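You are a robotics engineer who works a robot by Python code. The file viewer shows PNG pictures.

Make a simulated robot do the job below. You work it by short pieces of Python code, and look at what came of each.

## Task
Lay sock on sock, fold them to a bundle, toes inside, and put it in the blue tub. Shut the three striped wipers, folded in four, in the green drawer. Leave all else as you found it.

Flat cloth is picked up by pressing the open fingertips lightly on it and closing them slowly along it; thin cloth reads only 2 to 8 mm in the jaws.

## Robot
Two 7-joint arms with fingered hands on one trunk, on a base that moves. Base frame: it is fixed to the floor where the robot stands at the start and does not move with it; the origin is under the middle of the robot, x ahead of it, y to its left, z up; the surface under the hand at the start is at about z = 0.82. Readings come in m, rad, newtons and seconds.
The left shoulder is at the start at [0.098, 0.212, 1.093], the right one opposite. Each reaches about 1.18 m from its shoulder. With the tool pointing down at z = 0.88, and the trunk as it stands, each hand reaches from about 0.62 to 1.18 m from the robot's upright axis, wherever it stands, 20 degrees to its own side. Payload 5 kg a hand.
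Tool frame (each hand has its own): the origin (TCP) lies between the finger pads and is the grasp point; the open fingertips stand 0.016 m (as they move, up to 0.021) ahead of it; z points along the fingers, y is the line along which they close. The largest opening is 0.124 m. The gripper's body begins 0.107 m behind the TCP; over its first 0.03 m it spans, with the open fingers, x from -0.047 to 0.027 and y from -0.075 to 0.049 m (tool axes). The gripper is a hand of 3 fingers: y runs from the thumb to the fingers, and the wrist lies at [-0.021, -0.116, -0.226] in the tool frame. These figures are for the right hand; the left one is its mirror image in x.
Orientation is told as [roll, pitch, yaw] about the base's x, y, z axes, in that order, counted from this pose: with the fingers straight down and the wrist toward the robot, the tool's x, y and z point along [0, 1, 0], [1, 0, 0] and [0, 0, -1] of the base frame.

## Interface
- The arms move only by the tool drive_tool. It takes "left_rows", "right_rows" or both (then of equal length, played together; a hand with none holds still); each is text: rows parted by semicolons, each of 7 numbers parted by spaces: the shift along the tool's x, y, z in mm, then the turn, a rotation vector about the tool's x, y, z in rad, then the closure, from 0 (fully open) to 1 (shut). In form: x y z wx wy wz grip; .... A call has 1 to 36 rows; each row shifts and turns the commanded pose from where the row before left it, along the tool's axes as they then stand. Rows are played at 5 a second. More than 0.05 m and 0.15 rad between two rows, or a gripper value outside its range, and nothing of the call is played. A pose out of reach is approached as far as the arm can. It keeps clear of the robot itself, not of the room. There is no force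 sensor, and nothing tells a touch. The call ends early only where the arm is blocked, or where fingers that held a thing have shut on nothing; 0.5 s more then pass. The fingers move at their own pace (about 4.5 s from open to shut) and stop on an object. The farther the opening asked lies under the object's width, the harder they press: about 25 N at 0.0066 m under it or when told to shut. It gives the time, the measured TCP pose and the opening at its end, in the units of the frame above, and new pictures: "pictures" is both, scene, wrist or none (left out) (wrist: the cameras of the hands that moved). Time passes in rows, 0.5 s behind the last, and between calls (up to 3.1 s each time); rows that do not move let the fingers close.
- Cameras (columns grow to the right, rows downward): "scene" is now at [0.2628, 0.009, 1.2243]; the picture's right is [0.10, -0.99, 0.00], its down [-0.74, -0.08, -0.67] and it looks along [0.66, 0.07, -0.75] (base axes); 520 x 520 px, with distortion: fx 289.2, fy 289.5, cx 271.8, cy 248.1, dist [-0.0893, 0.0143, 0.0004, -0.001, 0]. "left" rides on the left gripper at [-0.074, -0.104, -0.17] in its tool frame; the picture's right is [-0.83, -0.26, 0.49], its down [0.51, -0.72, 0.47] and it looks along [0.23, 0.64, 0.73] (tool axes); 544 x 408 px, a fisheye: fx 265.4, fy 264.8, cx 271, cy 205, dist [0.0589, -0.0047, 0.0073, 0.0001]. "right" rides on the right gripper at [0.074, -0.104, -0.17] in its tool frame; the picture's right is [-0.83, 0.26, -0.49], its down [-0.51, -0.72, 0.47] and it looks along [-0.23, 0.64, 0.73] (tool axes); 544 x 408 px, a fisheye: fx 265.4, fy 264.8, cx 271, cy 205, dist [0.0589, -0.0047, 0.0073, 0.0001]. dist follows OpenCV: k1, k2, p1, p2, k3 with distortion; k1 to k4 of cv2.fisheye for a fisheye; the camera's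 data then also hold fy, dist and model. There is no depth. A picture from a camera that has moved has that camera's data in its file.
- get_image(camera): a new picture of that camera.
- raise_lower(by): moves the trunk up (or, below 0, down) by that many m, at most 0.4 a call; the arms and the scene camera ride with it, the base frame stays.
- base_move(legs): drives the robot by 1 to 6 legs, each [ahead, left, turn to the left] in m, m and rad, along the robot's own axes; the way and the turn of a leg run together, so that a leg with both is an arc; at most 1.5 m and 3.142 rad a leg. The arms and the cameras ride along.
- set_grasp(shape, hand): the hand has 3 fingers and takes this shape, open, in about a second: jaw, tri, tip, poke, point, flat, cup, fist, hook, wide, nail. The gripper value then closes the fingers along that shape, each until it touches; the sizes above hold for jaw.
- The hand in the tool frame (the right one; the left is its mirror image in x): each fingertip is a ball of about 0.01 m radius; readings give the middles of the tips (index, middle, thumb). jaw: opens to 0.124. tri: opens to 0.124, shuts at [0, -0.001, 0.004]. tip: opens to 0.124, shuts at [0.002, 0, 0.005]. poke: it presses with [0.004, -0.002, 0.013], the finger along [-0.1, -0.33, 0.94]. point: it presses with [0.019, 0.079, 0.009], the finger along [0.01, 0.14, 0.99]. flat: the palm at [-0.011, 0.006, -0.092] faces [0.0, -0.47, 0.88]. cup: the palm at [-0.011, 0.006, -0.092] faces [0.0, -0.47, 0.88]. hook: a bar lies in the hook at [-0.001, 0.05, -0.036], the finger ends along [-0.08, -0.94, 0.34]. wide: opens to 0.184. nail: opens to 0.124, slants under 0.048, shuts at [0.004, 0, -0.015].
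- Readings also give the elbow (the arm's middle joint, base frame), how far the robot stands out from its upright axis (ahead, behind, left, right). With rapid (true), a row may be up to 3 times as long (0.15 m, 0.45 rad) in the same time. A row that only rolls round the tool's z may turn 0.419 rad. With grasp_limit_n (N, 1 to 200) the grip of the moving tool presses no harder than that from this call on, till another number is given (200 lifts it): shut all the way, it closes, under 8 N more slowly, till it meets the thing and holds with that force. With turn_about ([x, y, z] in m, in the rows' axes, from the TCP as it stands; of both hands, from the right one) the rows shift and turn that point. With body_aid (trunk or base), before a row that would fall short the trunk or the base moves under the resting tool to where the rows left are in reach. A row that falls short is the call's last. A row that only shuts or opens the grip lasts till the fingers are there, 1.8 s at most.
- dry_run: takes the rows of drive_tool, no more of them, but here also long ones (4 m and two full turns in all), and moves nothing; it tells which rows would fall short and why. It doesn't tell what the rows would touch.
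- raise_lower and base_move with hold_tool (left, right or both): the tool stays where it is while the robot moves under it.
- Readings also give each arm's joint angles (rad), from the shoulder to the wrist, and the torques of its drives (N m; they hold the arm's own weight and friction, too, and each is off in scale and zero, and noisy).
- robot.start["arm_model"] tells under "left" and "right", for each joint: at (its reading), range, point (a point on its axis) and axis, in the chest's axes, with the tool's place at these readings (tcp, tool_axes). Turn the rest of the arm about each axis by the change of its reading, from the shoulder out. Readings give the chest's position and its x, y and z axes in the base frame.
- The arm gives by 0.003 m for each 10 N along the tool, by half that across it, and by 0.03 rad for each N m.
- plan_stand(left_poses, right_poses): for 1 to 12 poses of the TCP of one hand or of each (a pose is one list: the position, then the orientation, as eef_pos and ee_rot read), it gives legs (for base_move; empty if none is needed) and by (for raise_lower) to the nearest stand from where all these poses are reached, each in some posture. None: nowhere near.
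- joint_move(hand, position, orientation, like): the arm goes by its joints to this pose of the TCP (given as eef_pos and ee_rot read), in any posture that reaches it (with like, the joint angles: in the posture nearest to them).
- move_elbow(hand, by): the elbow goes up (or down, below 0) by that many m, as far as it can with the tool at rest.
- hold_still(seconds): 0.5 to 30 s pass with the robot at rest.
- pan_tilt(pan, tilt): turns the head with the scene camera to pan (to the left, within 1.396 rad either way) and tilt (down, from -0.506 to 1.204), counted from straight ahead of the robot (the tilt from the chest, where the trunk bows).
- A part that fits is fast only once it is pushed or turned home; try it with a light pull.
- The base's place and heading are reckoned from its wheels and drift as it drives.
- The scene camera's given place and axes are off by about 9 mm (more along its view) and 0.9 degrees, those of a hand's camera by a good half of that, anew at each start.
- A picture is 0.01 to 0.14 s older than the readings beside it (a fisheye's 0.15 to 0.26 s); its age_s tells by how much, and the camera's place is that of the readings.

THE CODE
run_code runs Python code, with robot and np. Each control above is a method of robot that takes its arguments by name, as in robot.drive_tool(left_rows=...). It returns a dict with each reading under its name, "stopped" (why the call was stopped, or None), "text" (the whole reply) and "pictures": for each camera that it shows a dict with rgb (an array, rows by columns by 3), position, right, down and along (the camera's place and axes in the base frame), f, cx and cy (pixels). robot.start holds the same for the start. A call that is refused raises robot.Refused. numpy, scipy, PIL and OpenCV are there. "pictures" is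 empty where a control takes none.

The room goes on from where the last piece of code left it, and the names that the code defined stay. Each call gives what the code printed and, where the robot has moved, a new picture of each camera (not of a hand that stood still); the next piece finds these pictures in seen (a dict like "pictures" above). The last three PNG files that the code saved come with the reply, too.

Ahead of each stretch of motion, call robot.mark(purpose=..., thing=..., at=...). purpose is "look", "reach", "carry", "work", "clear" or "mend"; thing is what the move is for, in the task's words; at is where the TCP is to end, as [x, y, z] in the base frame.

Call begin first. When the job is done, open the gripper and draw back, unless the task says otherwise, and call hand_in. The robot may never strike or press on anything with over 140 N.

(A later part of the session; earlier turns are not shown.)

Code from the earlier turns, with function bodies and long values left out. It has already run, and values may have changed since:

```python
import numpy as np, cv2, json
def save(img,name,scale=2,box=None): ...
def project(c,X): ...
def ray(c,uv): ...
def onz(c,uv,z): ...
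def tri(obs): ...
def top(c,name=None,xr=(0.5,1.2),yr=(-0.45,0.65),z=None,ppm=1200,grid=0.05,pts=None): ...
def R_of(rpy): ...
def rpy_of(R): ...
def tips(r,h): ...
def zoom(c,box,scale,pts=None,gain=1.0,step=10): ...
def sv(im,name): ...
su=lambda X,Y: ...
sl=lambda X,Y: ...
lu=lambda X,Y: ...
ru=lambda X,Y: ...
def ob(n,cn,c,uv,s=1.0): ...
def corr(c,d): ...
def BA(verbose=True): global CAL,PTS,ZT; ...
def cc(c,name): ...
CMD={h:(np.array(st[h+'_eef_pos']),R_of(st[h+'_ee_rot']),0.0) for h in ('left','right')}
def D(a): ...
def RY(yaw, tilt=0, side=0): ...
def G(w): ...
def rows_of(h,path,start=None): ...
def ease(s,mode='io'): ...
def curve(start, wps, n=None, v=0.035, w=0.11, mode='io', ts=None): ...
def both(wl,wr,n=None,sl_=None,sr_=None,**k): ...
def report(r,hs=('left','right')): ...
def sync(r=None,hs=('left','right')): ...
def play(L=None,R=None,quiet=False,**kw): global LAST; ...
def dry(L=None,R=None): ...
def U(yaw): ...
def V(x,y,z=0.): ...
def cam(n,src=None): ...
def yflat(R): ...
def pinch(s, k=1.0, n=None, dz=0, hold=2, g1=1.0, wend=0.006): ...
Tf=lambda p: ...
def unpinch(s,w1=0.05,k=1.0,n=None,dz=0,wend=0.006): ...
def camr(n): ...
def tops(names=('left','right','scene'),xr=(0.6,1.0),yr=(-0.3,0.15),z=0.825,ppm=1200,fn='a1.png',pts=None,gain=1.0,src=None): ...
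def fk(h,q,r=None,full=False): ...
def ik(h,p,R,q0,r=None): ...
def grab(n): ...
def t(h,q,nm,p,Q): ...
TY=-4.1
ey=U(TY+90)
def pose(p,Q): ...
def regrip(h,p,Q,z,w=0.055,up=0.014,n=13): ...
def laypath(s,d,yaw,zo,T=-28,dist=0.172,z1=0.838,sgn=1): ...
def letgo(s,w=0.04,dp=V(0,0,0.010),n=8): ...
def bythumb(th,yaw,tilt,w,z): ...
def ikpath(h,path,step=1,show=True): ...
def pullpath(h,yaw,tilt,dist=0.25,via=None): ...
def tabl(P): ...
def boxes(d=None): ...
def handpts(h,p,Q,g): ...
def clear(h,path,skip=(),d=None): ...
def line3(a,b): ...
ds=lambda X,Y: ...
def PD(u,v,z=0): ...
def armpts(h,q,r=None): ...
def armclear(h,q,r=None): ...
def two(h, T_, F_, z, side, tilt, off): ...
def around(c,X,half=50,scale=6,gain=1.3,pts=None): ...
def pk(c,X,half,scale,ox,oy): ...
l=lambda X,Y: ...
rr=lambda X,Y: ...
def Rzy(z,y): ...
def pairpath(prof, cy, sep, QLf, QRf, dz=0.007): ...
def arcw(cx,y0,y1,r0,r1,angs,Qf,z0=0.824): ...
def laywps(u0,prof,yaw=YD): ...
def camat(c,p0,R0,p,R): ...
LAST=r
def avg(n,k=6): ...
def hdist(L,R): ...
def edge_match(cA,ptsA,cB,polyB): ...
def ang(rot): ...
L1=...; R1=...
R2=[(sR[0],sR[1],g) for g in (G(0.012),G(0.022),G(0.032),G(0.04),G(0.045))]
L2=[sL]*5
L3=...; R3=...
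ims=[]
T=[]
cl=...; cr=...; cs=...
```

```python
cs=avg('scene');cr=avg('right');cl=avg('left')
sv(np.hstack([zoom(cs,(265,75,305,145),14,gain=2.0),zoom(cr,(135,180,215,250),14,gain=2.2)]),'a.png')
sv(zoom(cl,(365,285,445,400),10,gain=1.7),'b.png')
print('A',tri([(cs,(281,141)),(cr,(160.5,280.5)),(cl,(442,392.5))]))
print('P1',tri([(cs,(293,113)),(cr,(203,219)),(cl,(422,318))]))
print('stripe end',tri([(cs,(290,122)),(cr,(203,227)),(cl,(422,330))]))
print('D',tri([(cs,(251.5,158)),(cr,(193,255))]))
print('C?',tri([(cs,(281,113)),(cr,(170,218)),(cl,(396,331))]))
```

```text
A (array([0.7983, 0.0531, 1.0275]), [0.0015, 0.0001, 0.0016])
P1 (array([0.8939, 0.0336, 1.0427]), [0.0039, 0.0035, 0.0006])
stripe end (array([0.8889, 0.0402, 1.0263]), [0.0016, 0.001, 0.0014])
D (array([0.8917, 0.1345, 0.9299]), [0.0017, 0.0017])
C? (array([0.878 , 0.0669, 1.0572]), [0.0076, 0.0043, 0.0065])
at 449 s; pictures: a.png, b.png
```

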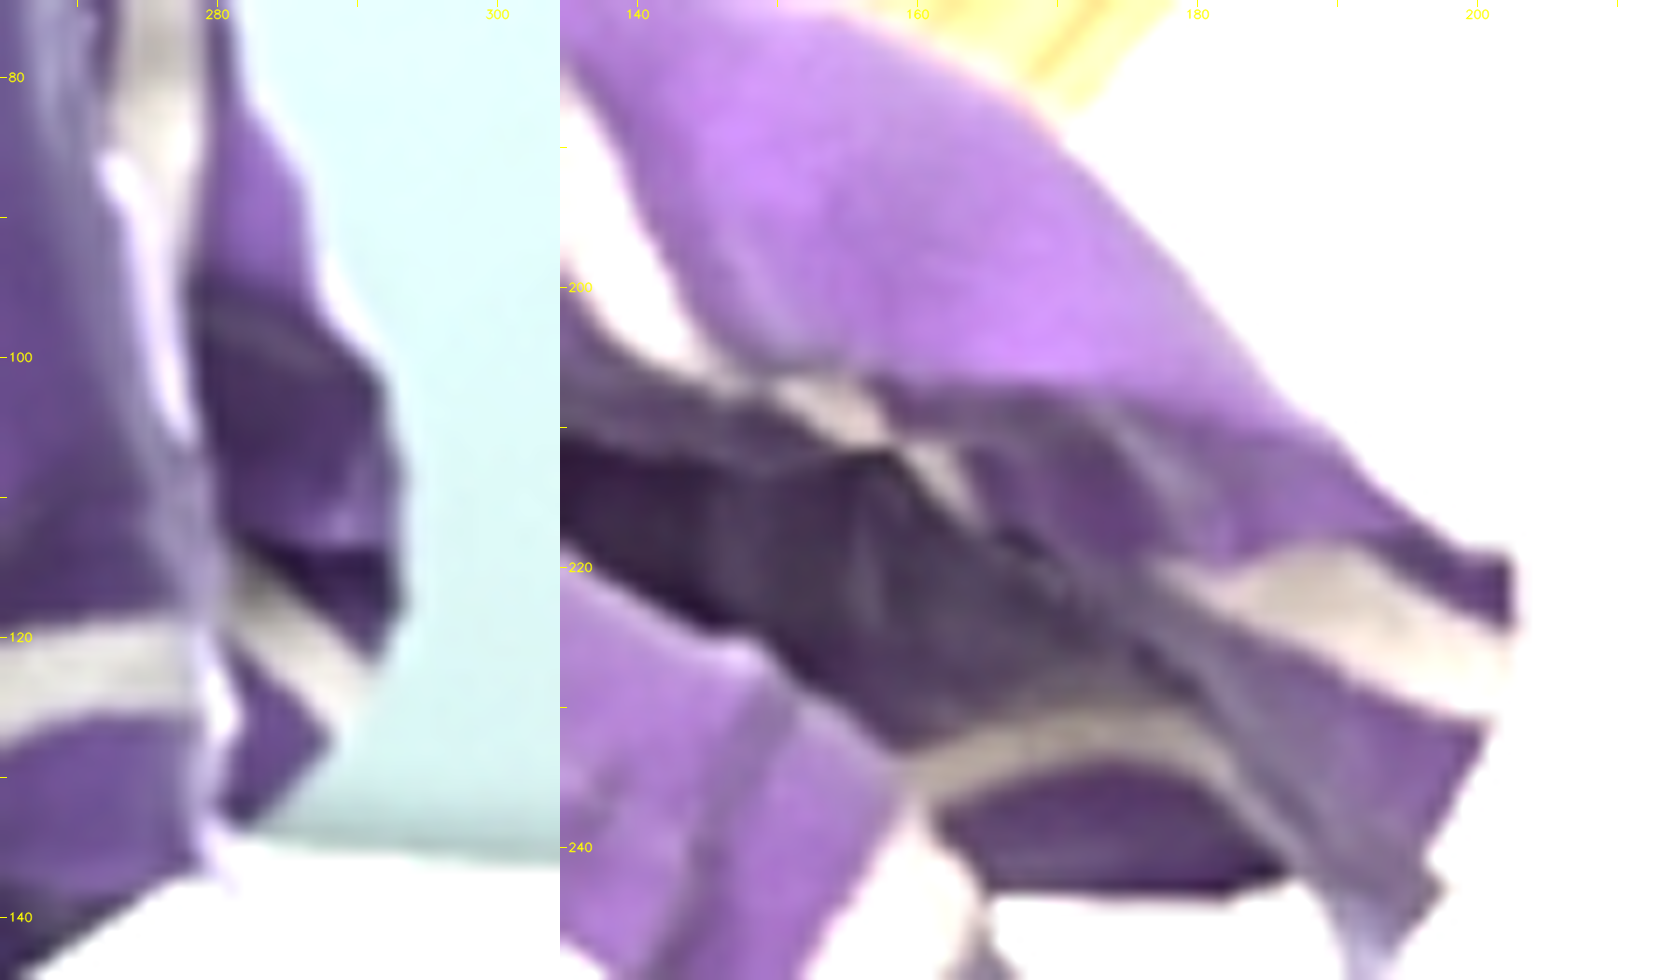

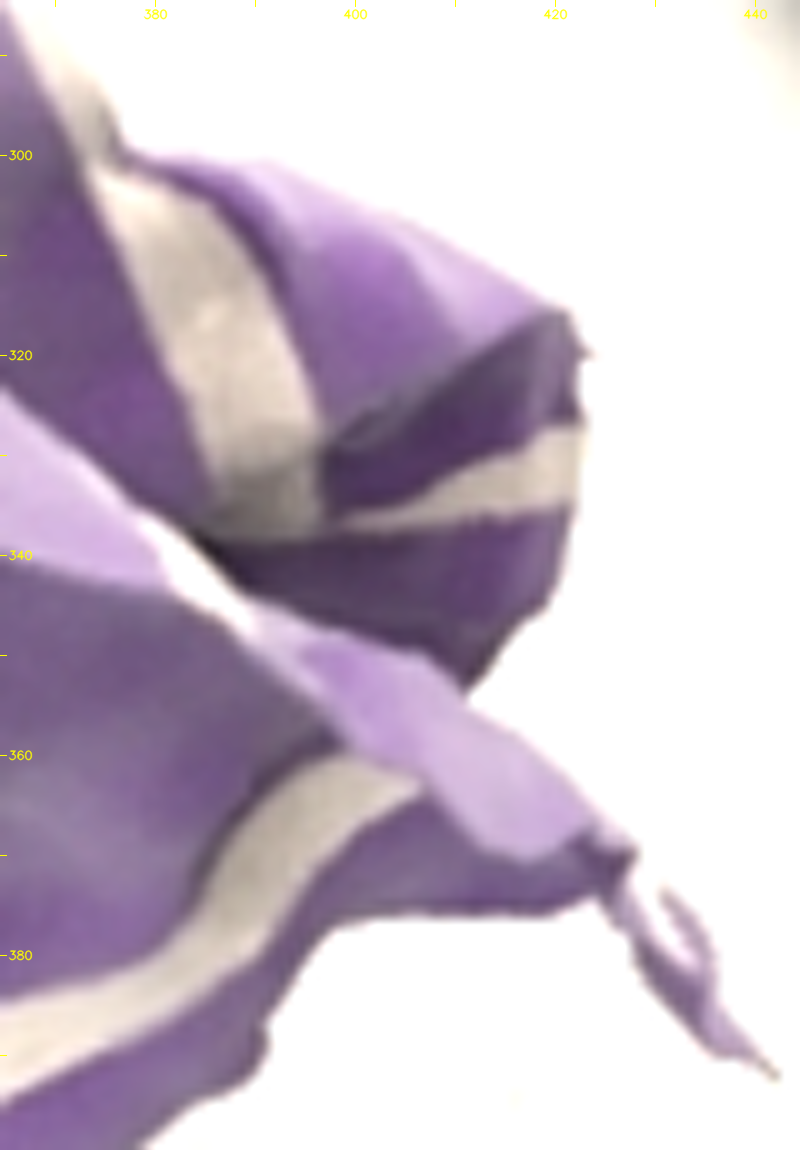

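```python
sv(np.hstack([zoom(cs,(255,85,305,150),12,gain=1.5),zoom(cr,(125,220,185,285),12,gain=1.5),zoom(cl,(395,340,450,405),12,gain=1.3)]),'a.png')
A,e=tri([(cs,(281,138.5)),(cr,(160.5,280.5)),(cl,(442,392.5))]);print(A,e)
E1=edge_match(cr,[(151,268),(146,261),(140,252),(131,243)],cs,[(281,139),(281,130),(280,120),(279,110),(275,98),(272,85)])
E3=edge_match(cr,[(167,271),(173,262),(170,252),(165,243)],cs,[(281,139),(279,137),(275,137.5),(268,140),(260,138)])
for X in E1+E3: print(X.round(3),project(cl,X).round(1))
for yaw in (0,-20,-35,-50,-65):
  for side in (50,65,80):
    Q=RY(yaw,0,side);P=A+V(0.008,0.002,0.018)
    R=curve(CMD['right'],[(P-Q[:,2]*0.09,Q,G(0.036)),(P,Q,G(0.036))],n=16)
    print(yaw,side,hdist([CMD['left']]*16,R),end='');Qs=ikpath('right',R)
print(np.round(robot.start['arm_model']['right']['range'],2))
```

```text
[0.7981 0.0526 1.0306] [0.003, 0.0021, 0.0012]
(151, 268) [281. 130.] [0.8031 0.0556 1.0485] [0.0, 0.0]
(146, 261) [280.4 124.1] [0.8059 0.0572 1.0592] [0.0, 0.0]
(140, 252) [279.7 116.9] [0.8096 0.0593 1.0722] [0.0, 0.0]
(131, 243) [278.6 108.8] [0.8107 0.0618 1.0877] [0.0001, 0.0001]
(167, 271) [280.7 138.7] [0.8145 0.0566 1.024 ] [0.0, 0.0]
(173, 262) [278.6 137.1] [0.8311 0.0622 1.019 ] [0.0001, 0.0001]
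(170, 252) [261.1 138.3] [0.8531 0.1028 1.0026] [0.0001, 0.0001]
(165, 243) [260. 138.] [0.8583 0.1087 1.0076] [0.007, 0.007]
[0.803 0.056 1.048] [[434.4 384.8]]
[0.806 0.057 1.059] [[430.5 380. ]]
[0.81  0.059 1.072] [[425.3 373.7]]
[0.811 0.062 1.088] [[419.7 368.4]]
[0.814 0.057 1.024] [[433.  383.6]]
[0.831 0.062 1.019] [[424.1 375.4]]
[0.853 0.103 1.003] [[391.7 378.8]]
[0.858 0.109 1.008] [[385.5 376. ]]
0 50 (0.111, 11)  min [ 2.06  0.74 -1.54  1.73 -2.06  0.6  -2.28] max [ 2.16  0.98 -1.46  1.86 -1.35  0.64 -1.49] err 0.0
0 65 (0.166, 14)  min [ 1.9   0.78 -1.51  1.73 -2.13  0.37 -2.3 ] max [ 2.05  0.98 -1.42  1.86 -1.34  0.59 -1.41] err 0.0
0 80 (0.183, 15)  min [ 1.89  0.75 -2.    1.73 -1.31 -0.25 -2.32] max [ 2.24  1.   -1.43  1.84 -0.98  0.58 -2.08] err 0.0
-20 50 (0.085, 11)  min [ 2.03  0.7  -1.51  1.75 -2.48  0.58 -2.23] max [ 2.13  0.99 -1.45  2.06 -1.39  1.   -0.96] err 0.0
-20 65 (0.144, 14)  min [ 1.76  0.73 -1.5   1.75 -2.72  0.5  -2.25] max [ 2.07  1.03 -1.25  2.12 -1.38  0.85 -0.84] err 0.0
-20 80 (0.187, 15)  min [ 1.31  0.59 -1.5   1.75 -2.86  0.38 -2.27] max [ 2.04  1.07 -0.83  2.11 -1.36  0.72 -0.82] err 0.0
-35 50 (0.071, 11)  min [ 2.03  0.62 -1.5   1.77 -2.61  0.58 -2.2 ] max [ 2.11  1.02 -1.43  2.16 -1.42  1.34 -0.71] err 0.0
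-35 65 (0.132, 13)  min [ 1.79  0.62 -1.94  1.77 -2.86  0.52 -2.22] max [ 2.32  1.06 -1.27  2.23 -1.4   1.22 -0.12] err 0.001
-35 80 (0.18, 15)  min [ 0.81 -0.4  -1.5   1.77 -2.86  0.44 -2.24] max [ 2.05  1.09  0.07  2.23 -1.39  1.17 -0.8 ] err 0.013
-50 50 (0.064, 11)  min [ 2.05  0.51 -1.51  1.78 -2.64  0.57 -2.18] max [ 2.11  1.03 -1.41  2.2  -1.44  1.68 -0.51] err 0.0
-50 65 (0.125, 13)  min [ 1.83  0.54 -1.73  1.78 -2.86  0.53 -2.19] max [ 2.13  1.06 -1.29  2.29 -1.43  1.59 -0.16] err 0.0
-50 80 (0.173, 15)  min [ 0.68 -0.4  -1.49  1.78 -2.86  0.48 -2.31] max [ 2.05  1.09  0.11  2.29 -1.42  1.21 -0.82] err 0.037
-65 50 (0.065, 11)  min [ 2.05  0.39 -1.52  1.79 -2.63  0.58 -2.14] max [ 2.1   1.02 -1.4   2.22 -1.46  1.98 -0.33] err 0.0
-65 65 (0.125, 12)  min [ 1.85  0.41 -1.63  1.79 -2.86  0.54 -2.15] max [ 2.07  1.05 -1.3   2.31 -1.46  1.96 -0.12] err 0.0
-65 80 (0.173, 15)  min [ 1.4   0.08 -2.57  1.79 -2.86  0.5  -2.16] max [ 2.87  1.07 -0.85  2.34 -1.45  1.71  0.85] err 0.01
[[-1.15  2.97]
 [-0.4   2.57]
 [-2.57  2.57]
 [ 0.03  2.51]
 [-2.86  2.86]
 [-2.01  2.01]
 [-3.    3.  ]]
at 449 s; pictures: a.png
```

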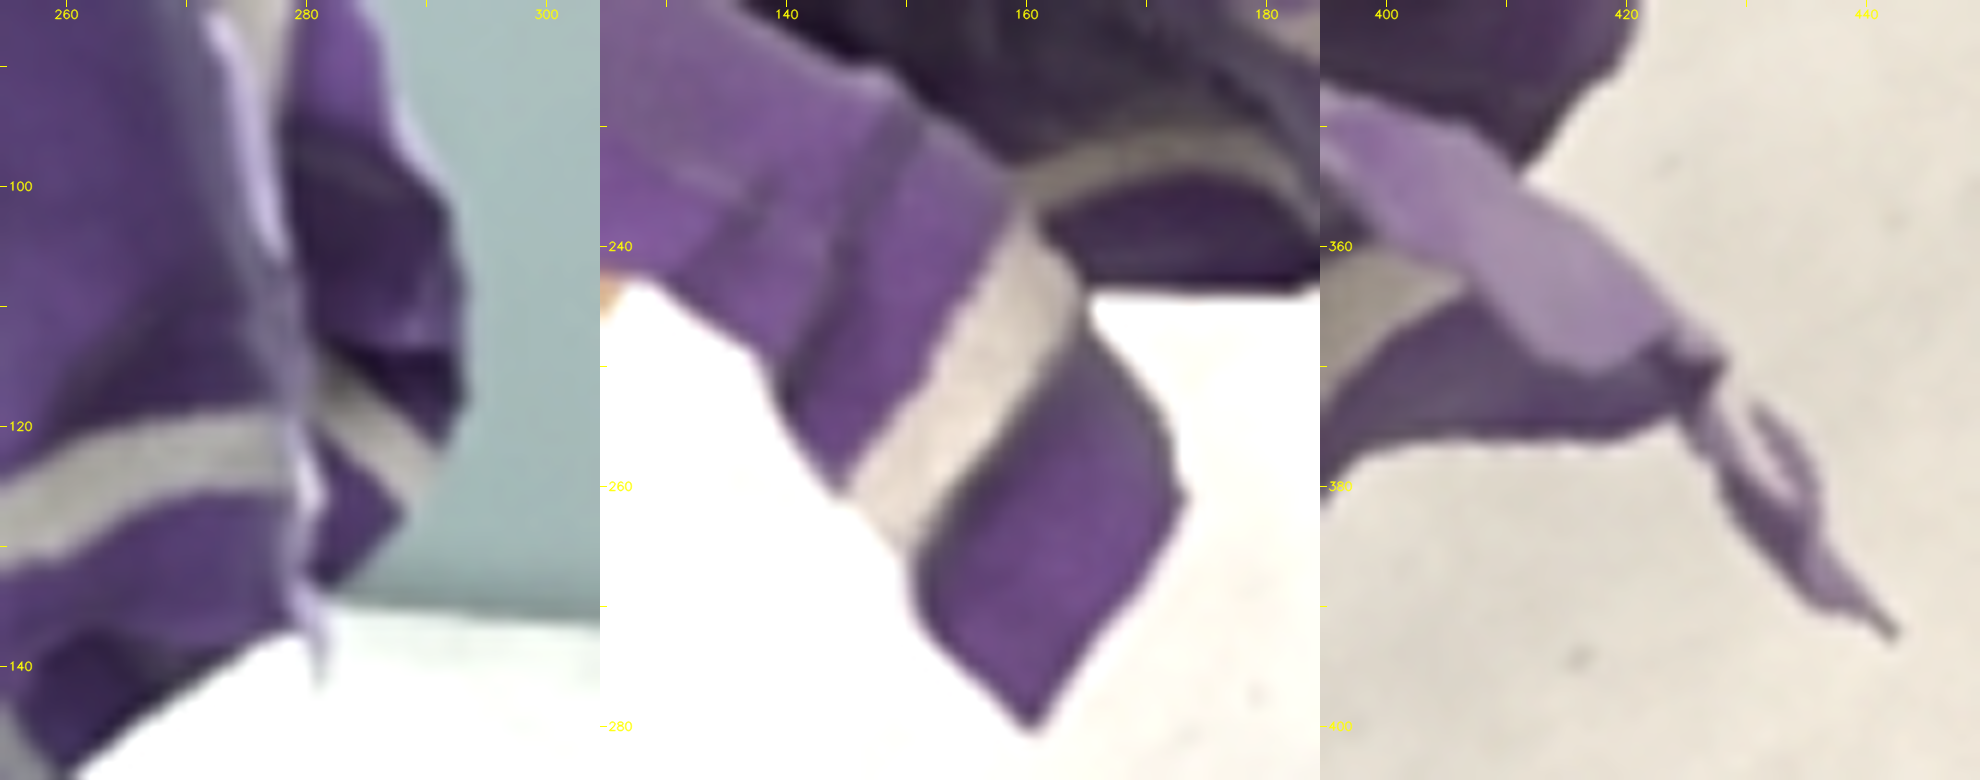

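```python
A=V(0.7983,0.053,1.028)
QA=RY(-50,0,56);PA=A+V(0.0165,0.006,0.013)-QA[:,2]*0.004+V(0,0,0.003)
pre=PA-QA[:,2]*0.055
R=curve(CMD['right'],[(V(0.765,-0.05,1.085),RY(-28,0,55),G(0.036)),(pre,QA,G(0.036))],n=13,ts=[1.0,0.8])
Rall=R+curve(R[-1],[(PA,QA,G(0.032))],n=5)
print(PA,pre,hdist([CMD['left']]*len(Rall),Rall));Qs=ikpath('right',Rall);print(Qs[-1].round(2));dry(R=Rall)
# distance of the hand from the hanging cloth points
CP=np.array([A,V(0.831,0.062,1.019),V(0.811,0.062,1.088),V(0.894,0.034,1.043),V(0.83,0.09,1.16),V(0.87,0.07,1.10)])
print([round(float((np.linalg.norm(handpts('right',*s)[0][:,None]-CP[None],axis=2)-handpts('right',*s)[1][:,None]).min()),3) for s in Rall])
```

```text
[0.8123 0.0569 1.0462] [0.7773 0.0276 1.077 ] (0.091, 12)
  min [ 1.93  0.52 -1.5   1.78 -2.8   0.55 -2.18] max [ 2.08  1.03 -1.36  2.2  -1.44  1.63 -0.51] err 0.0
[ 1.93  0.52 -1.43  2.01 -2.8   1.58 -0.51]
every row is in reach
right fingertips at the last pose, as now bent (base frame): [[0.837, 0.04, 1.052], [0.827, 0.032, 1.033], [0.796, 0.08, 1.046]]
[0.142, 0.142, 0.141, 0.138, 0.129, 0.12, 0.108, 0.095, 0.081, 0.068, 0.057, 0.048, 0.041, 0.037, 0.033, 0.024, 0.02, 0.019]
at 449 s; pictures: scene
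```

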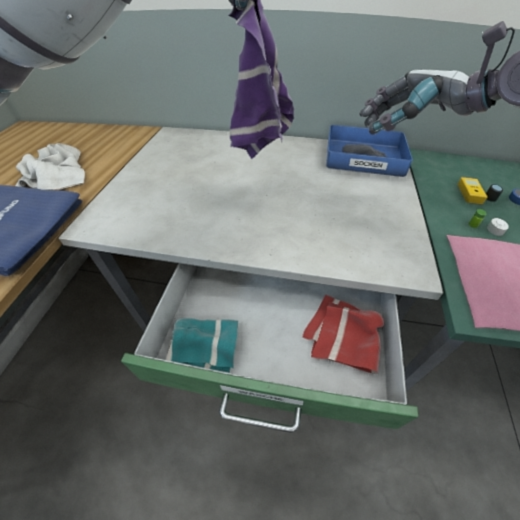

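```python
robot.mark(purpose='reach',thing='purple striped wiper',at=PA.round(3).tolist())
r=play(R=R)
cs=avg('scene');cr=avg('right');cl=avg('left')
T=tips(LAST,'right')
pts=np.vstack([A,T])
sv(np.hstack([around(cs,A,35,9,gain=1.4,pts=pts),around(cr,A,35,9,gain=1.4,pts=pts),around(cl,A,35,9,gain=1.2,pts=pts)]),'a.png')
```

```text
r t=452.0 [0.7775 0.0264 1.0791] err mm [ 0.2 -1.2  2.1] rot 0.005 w 0.0365 tipz [1.0834 1.0647 1.0767] tq [35.65, 0.14, 16.67, 4.71]
at 452 s; pictures: scene, right, a.png
```

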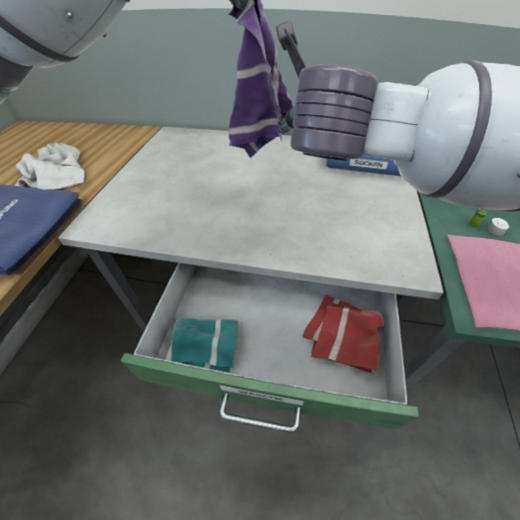

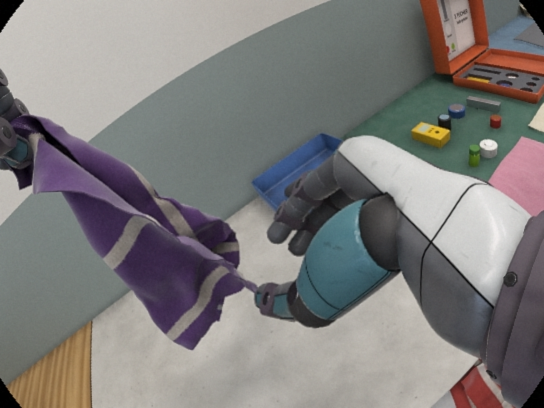

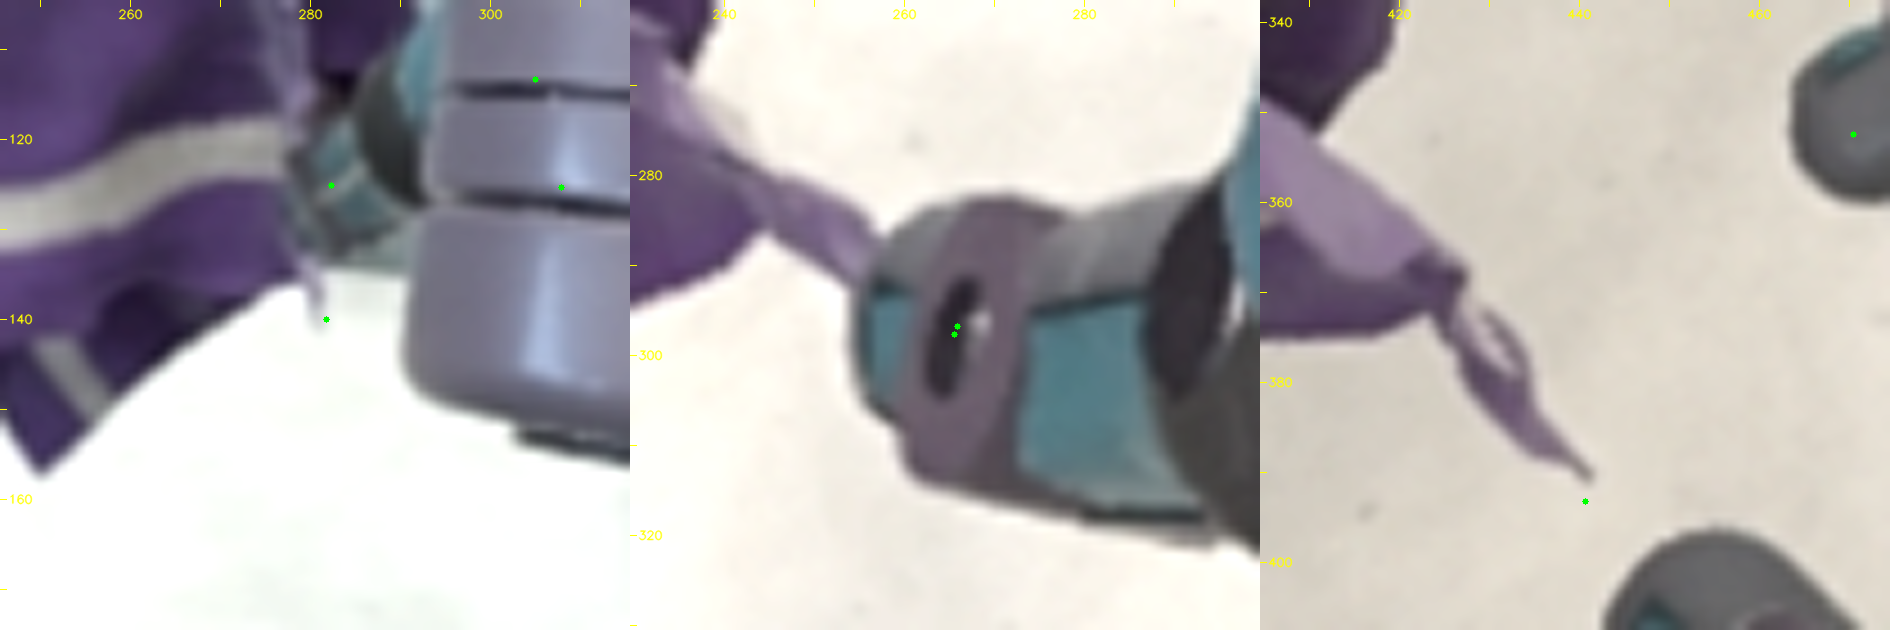

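```python
cs=grab('scene');cr=grab('right');cl=grab('left')
pR=np.array(LAST['right_eef_pos']);RR=R_of(LAST['right_ee_rot'])
A2,e=tri([(cs,(281,141)),(cl,(441.3,391))]);print(A2,e)
Pt=[A,V(0.8031,0.0556,1.0485),V(0.8059,0.0572,1.0592),V(0.8096,0.0593,1.0722),V(0.8145,0.0566,1.024),V(0.8311,0.0622,1.019)]
for X in Pt: print(((X-PA)@QA).round(4),project(cr,X).round(1),project(cl,X).round(1))
print(project(cl,tips(LAST,'right')).round(1))
sv(np.hstack([zoom(cr,(195,225,305,335),8,gain=1.4,pts=Pt+[PA]),zoom(cl,(400,298,510,408),8,gain=1.2,pts=Pt+[PA]+list(tips(LAST,'right')))]),'a.png')
```

```text
[0.8013 0.053  1.0244] [0.0017, 0.0017]
[-0.0225 -0.006  -0.0007] [[265.9 296.8]] [[440.7 393.2]]
[-0.0025 -0.0049 -0.0078] [[252.  285.6]] [[434.2 384.9]]
[ 0.0081 -0.0043 -0.0111] [[243.9 279.3]] [[430.3 380.1]]
[ 0.0213 -0.0036 -0.0149] [[233.4 271. ]] [[425.  373.8]]
[-0.0176  0.0016  0.0137] [[257.2 290.8]] [[432.8 383.7]]
[-0.0126  0.008   0.03  ] [[248.2 286.6]] [[424.  375.6]]
[[470.5 352.5]
 [482.8 364.3]
 [452.3 411.2]]
at 452 s; pictures: a.png
```

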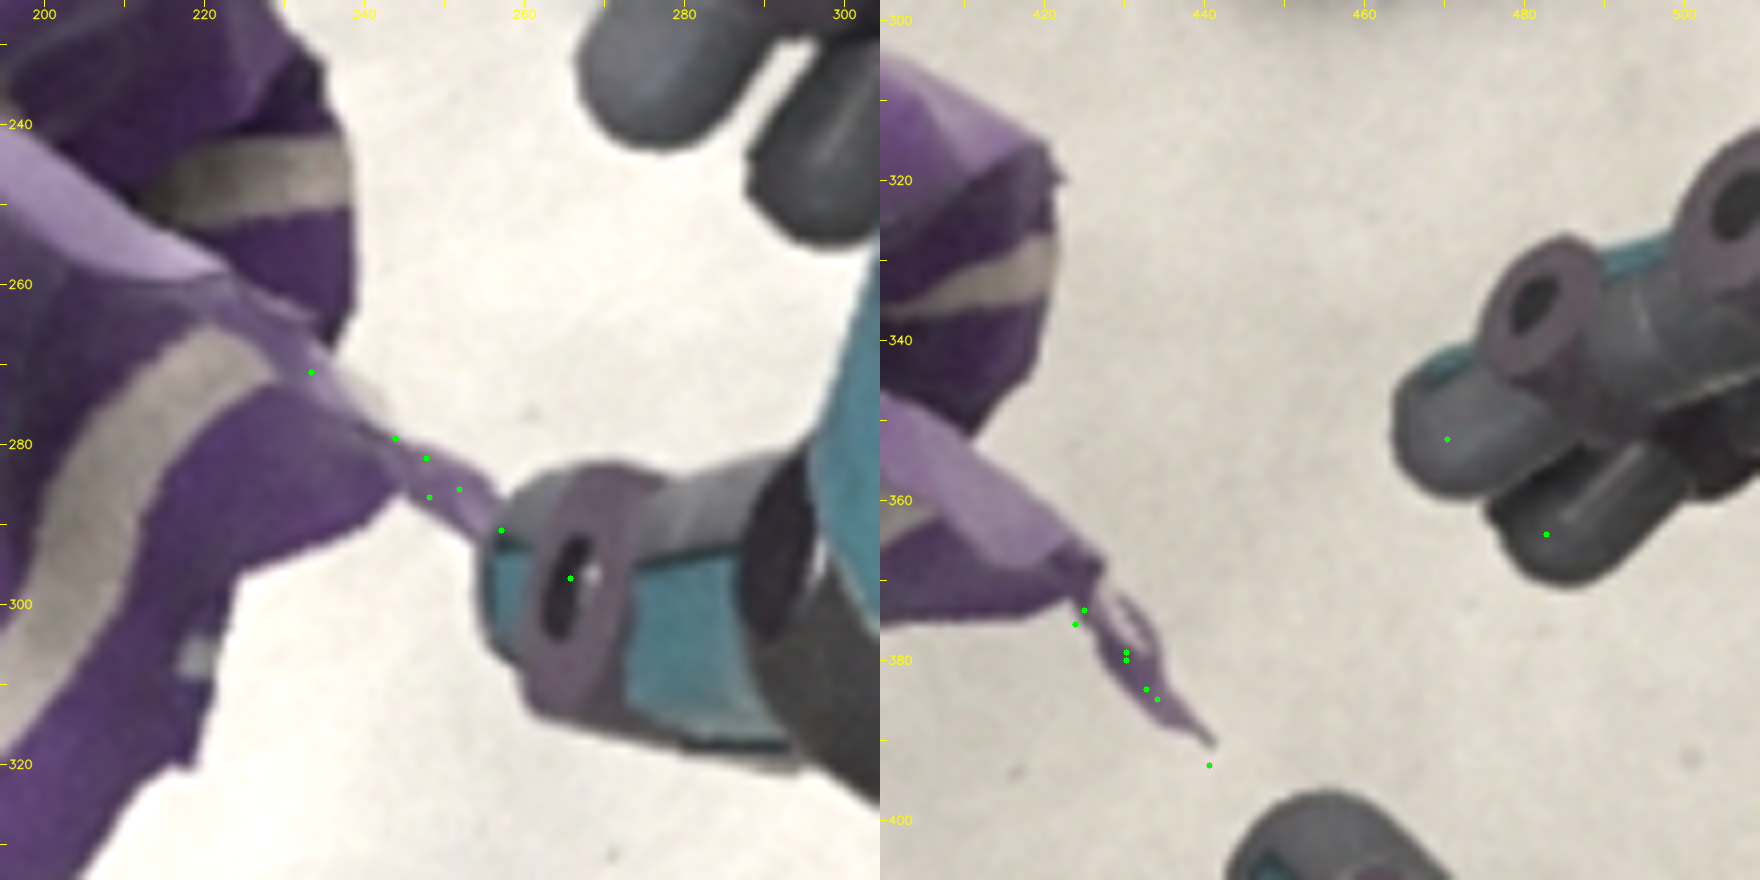

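```python
PA2=PA+QA@V(-0.003,-0.001,0.005)
R=curve(CMD['right'],[(PA2,QA,G(0.028))],n=6)+[(PA2,QA,G(0.018)),(PA2,QA,G(0.008)),(PA2,QA,1.0),(PA2,QA,1.0)]
dry(R=R)
r=play(R=R)
cs=grab('scene');cr=grab('right');cl=grab('left')
sv(np.hstack([around(cr,PA2,55,8,gain=1.4),around(cl,PA2,55,8,gain=1.2)]),'a.png')
```

```text
every row is in reach
right fingertips at the last pose, as now bent (base frame): [[0.838, 0.042, 1.047], [0.829, 0.034, 1.028], [0.798, 0.083, 1.041]]
r t=455.7 [0.814  0.0585 1.0429] err mm [ 0.5 -0.7  1.9] rot 0.005 w 0.0049 tipz [1.0482 1.0297 1.0434] tq [38.2, -0.05, 17.21, 5.16]
at 456 s; pictures: scene, right, a.png
```

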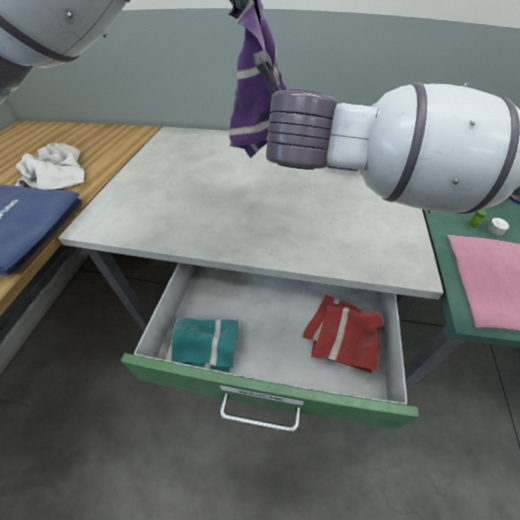

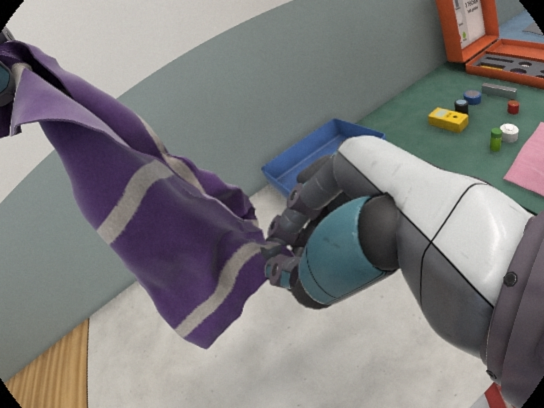

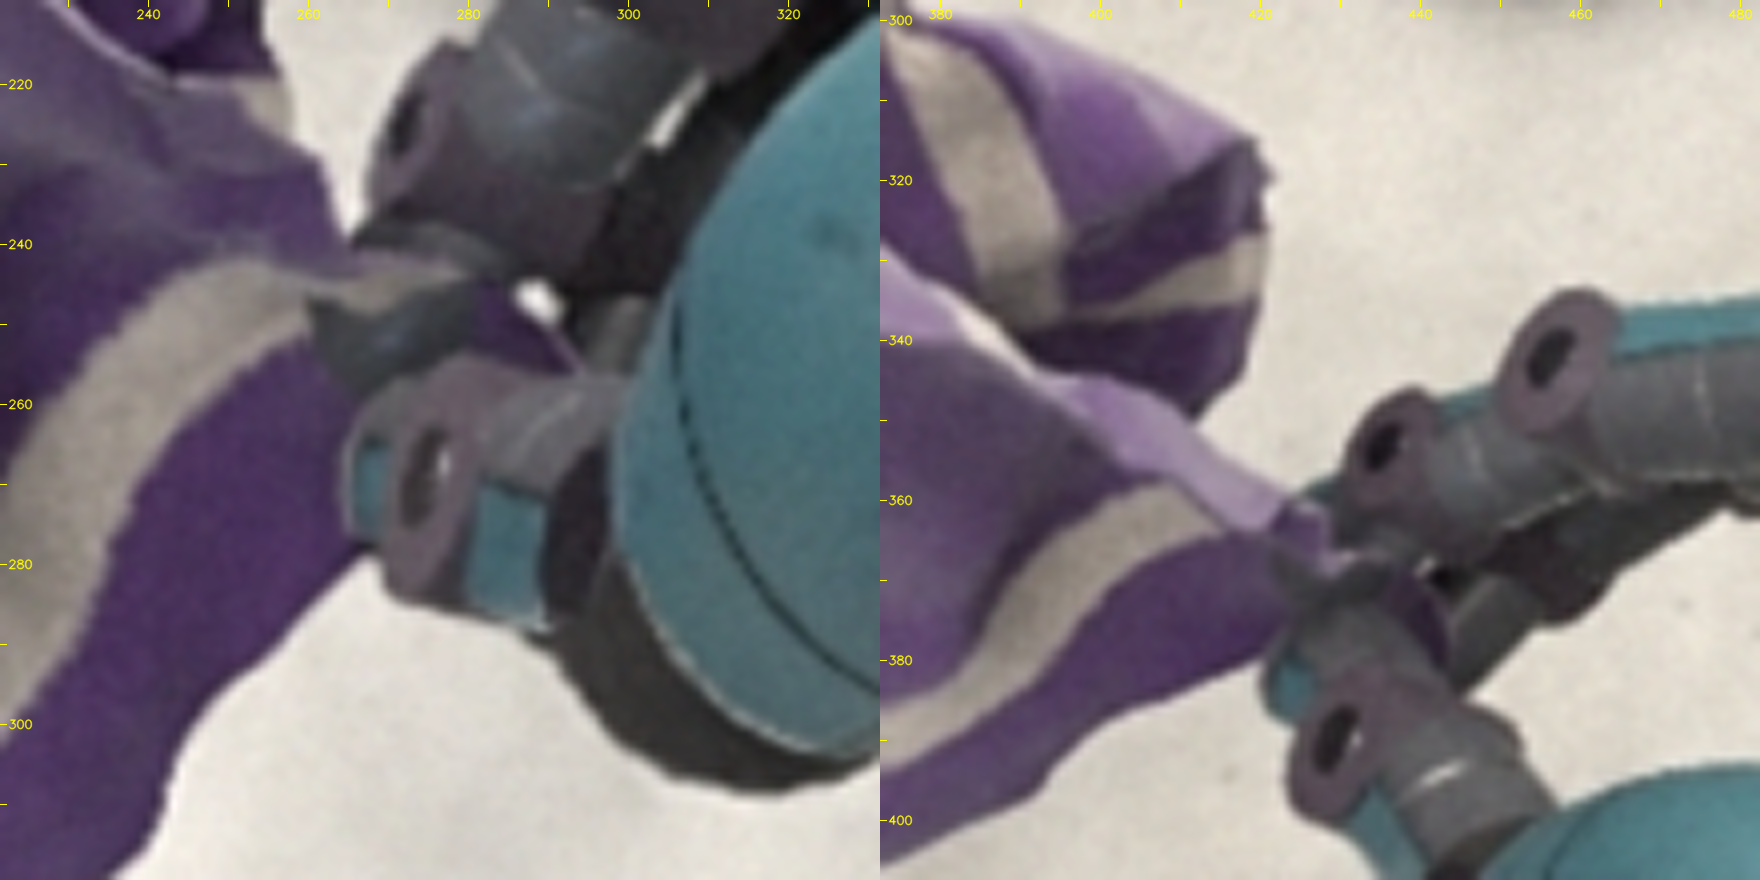

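```python
mid=V(0.73,0.125,1.16);sep=0.238
QL=RY(TY,0,-18);QR=RY(TY,0,8)
PL=mid+ey*sep/2;PR=mid-ey*sep/2+V(0,0,0.006)
L,R=both([(V(0.795,0.195,1.225),RY(-2,14,-9),1.0),(PL,QL,1.0)],[(V(0.775,0.02,1.09),RY(-27,0,32),1.0),(PR,QR,1.0)],n=20,ts=[1.0,1.0])
print([round(float(np.linalg.norm(a[0]-b[0])),3) for a,b in zip(L,R)],hdist(L,R))
ikpath('left',L);ikpath('right',R);dry(L,R)
robot.mark(purpose='work',thing='purple striped wiper',at=PL.round(3).tolist())
r=play(L,R)
cs=grab('scene');cr=grab('right');cl=grab('left')
sv(zoom(cs,(130,20,360,250),4,gain=1.3),'a.png')
sv(np.vstack([cv2.resize(cr['rgb'],None,fx=2,fy=2,interpolation=cv2.INTER_CUBIC),cv2.resize(cl['rgb'],None,fx=2,fy=2,interpolation=cv2.INTER_CUBIC)]),'b.png')
```

```text
[0.229, 0.229, 0.227, 0.226, 0.225, 0.224, 0.224, 0.223, 0.222, 0.222, 0.222, 0.222, 0.222, 0.223, 0.225, 0.227, 0.23, 0.233, 0.236, 0.238] (0.103, 6)
  min [ 1.77  0.67 -0.92  1.85  0.67 -1.54  0.82] max [ 2.    0.96 -0.7   1.91  1.32 -1.51  0.89] err 0.0
  min [ 2.02  0.53 -1.52  1.93 -2.74  1.39 -1.7 ] max [ 2.4   0.65 -1.46  2.03 -1.87  1.53 -0.47] err 0.0
every row is in reach
left fingertips at the last pose, as now bent (base frame): [[0.747, 0.234, 1.158], [0.743, 0.258, 1.153], [0.732, 0.243, 1.158]]
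right fingertips at the last pose, as now bent (base frame): [[0.733, 0.013, 1.166], [0.728, -0.01, 1.163], [0.717, 0.005, 1.167]]
l t=460.4 [0.7375 0.245  1.1604] err mm [-1.   1.3  0.4] rot 0.006 w 0.0014 tipz [1.1583 1.1538 1.1583] tq [35.98, 9.93, 14.25, 1.18]
r t=460.4 [0.722  0.0051 1.1682] err mm [ 0.5 -1.2  2.2] rot 0.008 w 0.0032 tipz [1.1647 1.1631 1.1667] tq [35.94, -2.56, 16.9, -0.73]
at 461 s; pictures: scene, right, left, a.png, b.png
```

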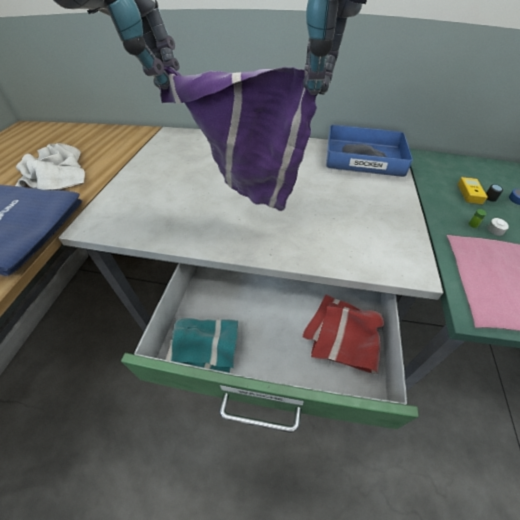

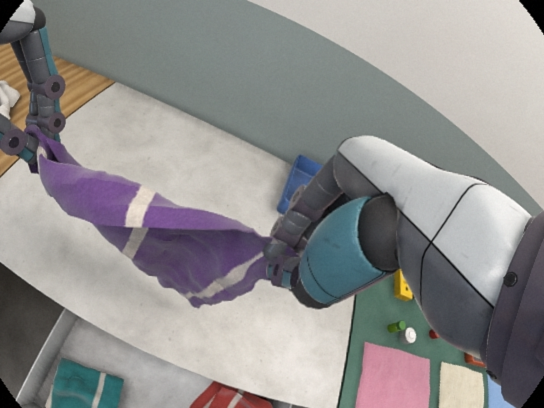

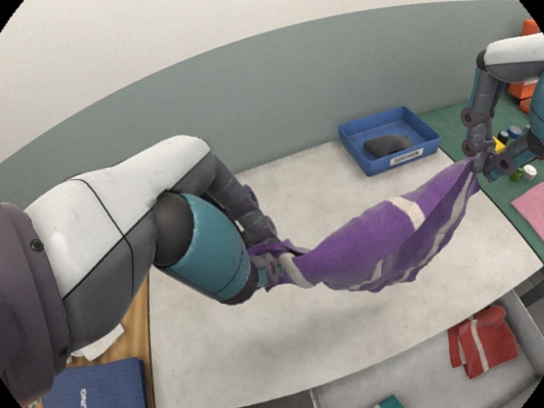

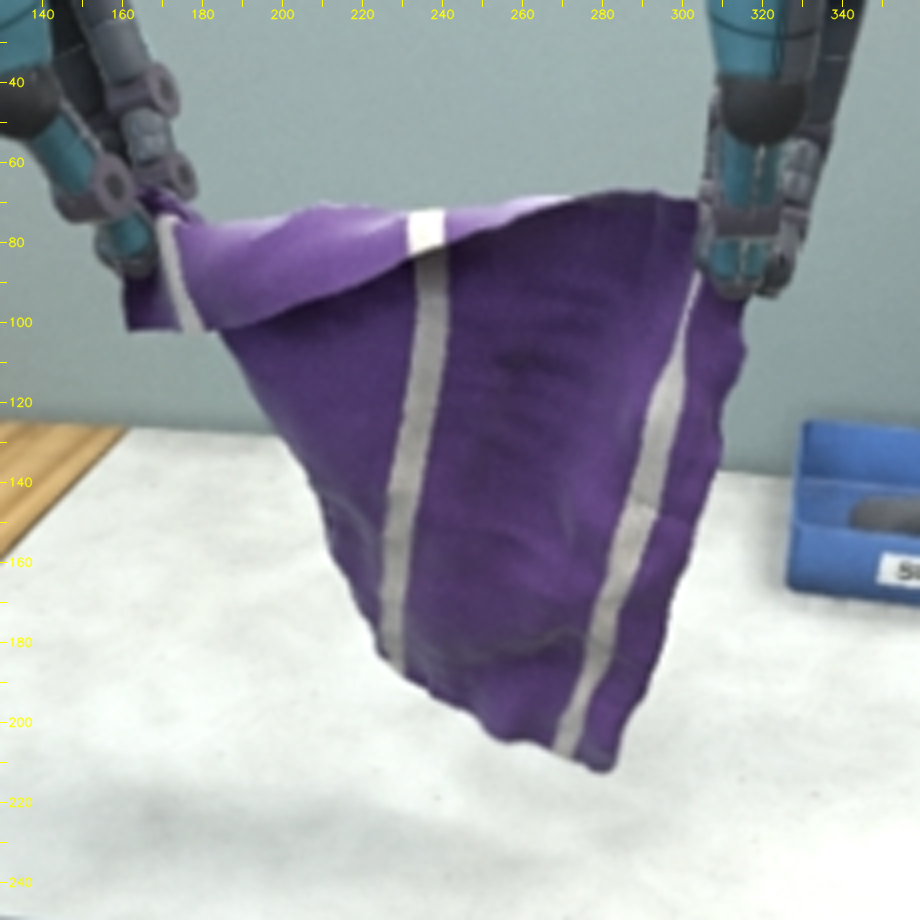

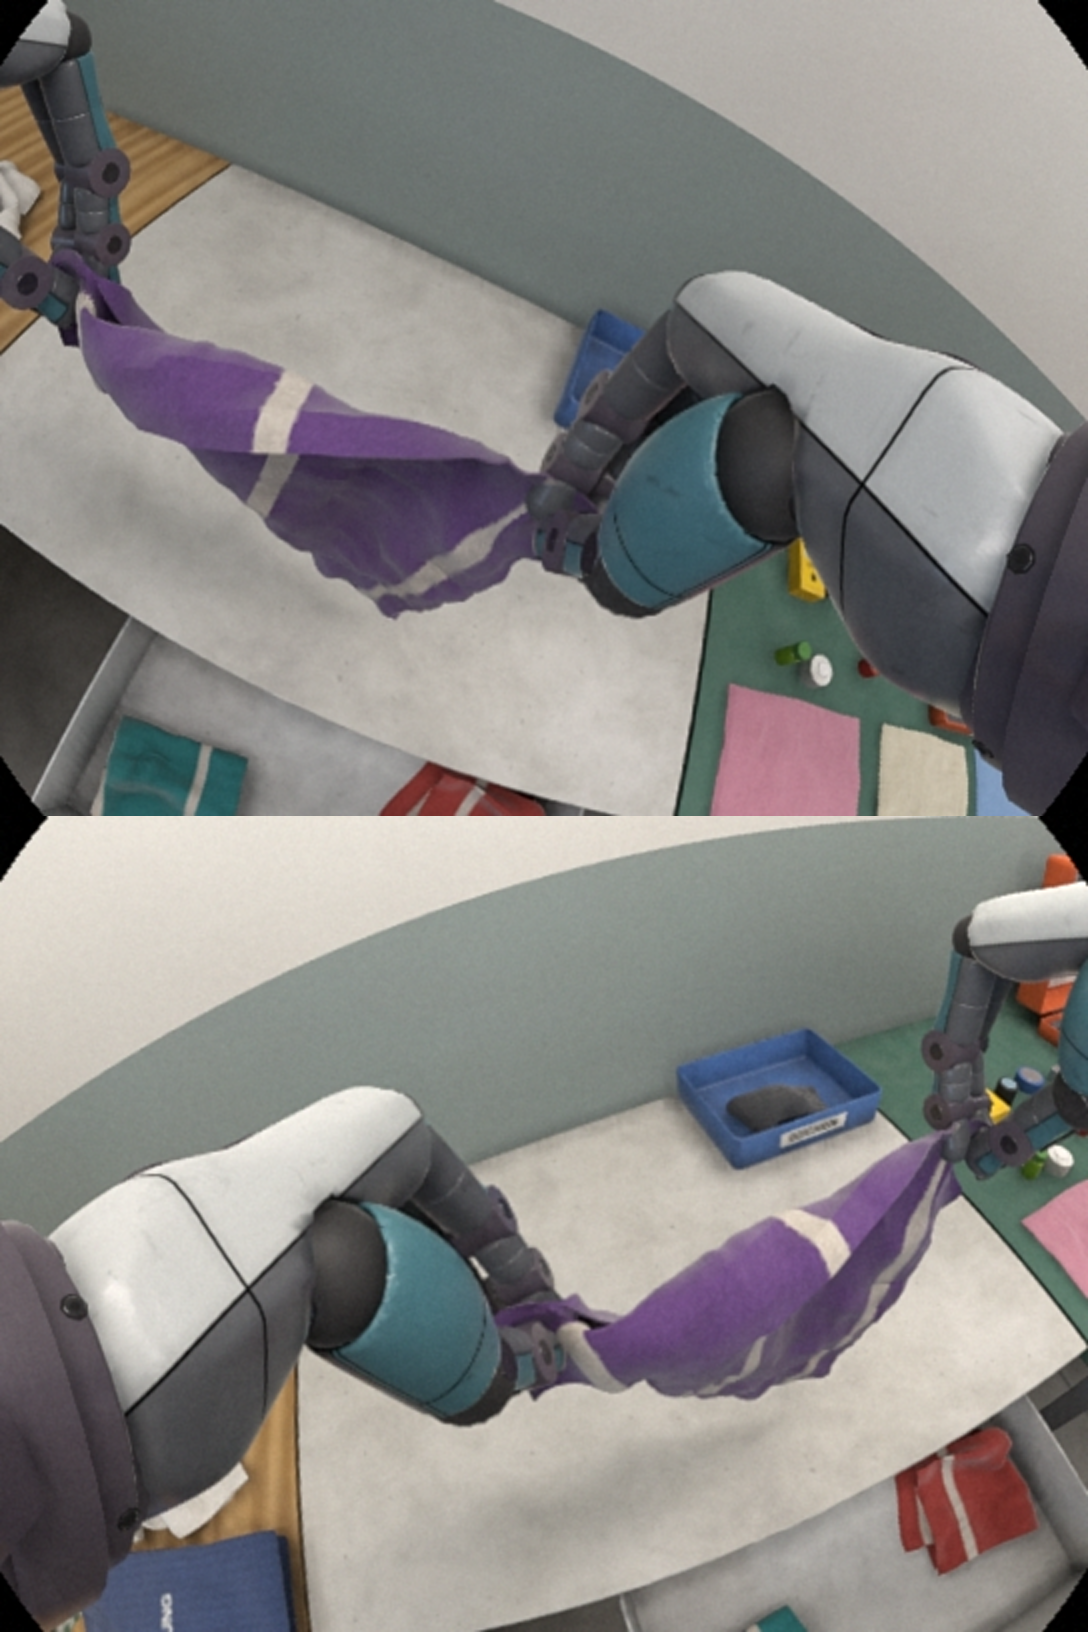

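```python
cs=avg('scene');cr=avg('right');cl=avg('left')
PLm=np.array(LAST['left_eef_pos']);PRm=np.array(LAST['right_eef_pos'])
vert=[PLm+V(0,0,-z) for z in (0,0.07,0.14,0.21,0.26)]+[PRm+V(0,0,-z) for z in (0,0.07,0.14,0.21,0.26)]
sv(zoom(cs,(140,50,340,230),5,gain=1.5,pts=vert),'a.png')
sv(np.vstack([zoom(cr,(10,110,290,320),5,gain=1.5,pts=vert),zoom(cl,(230,140,510,330),5,gain=1.3,pts=vert)]),'b.png')
```

```text
at 462 s; pictures: a.png, b.png
```

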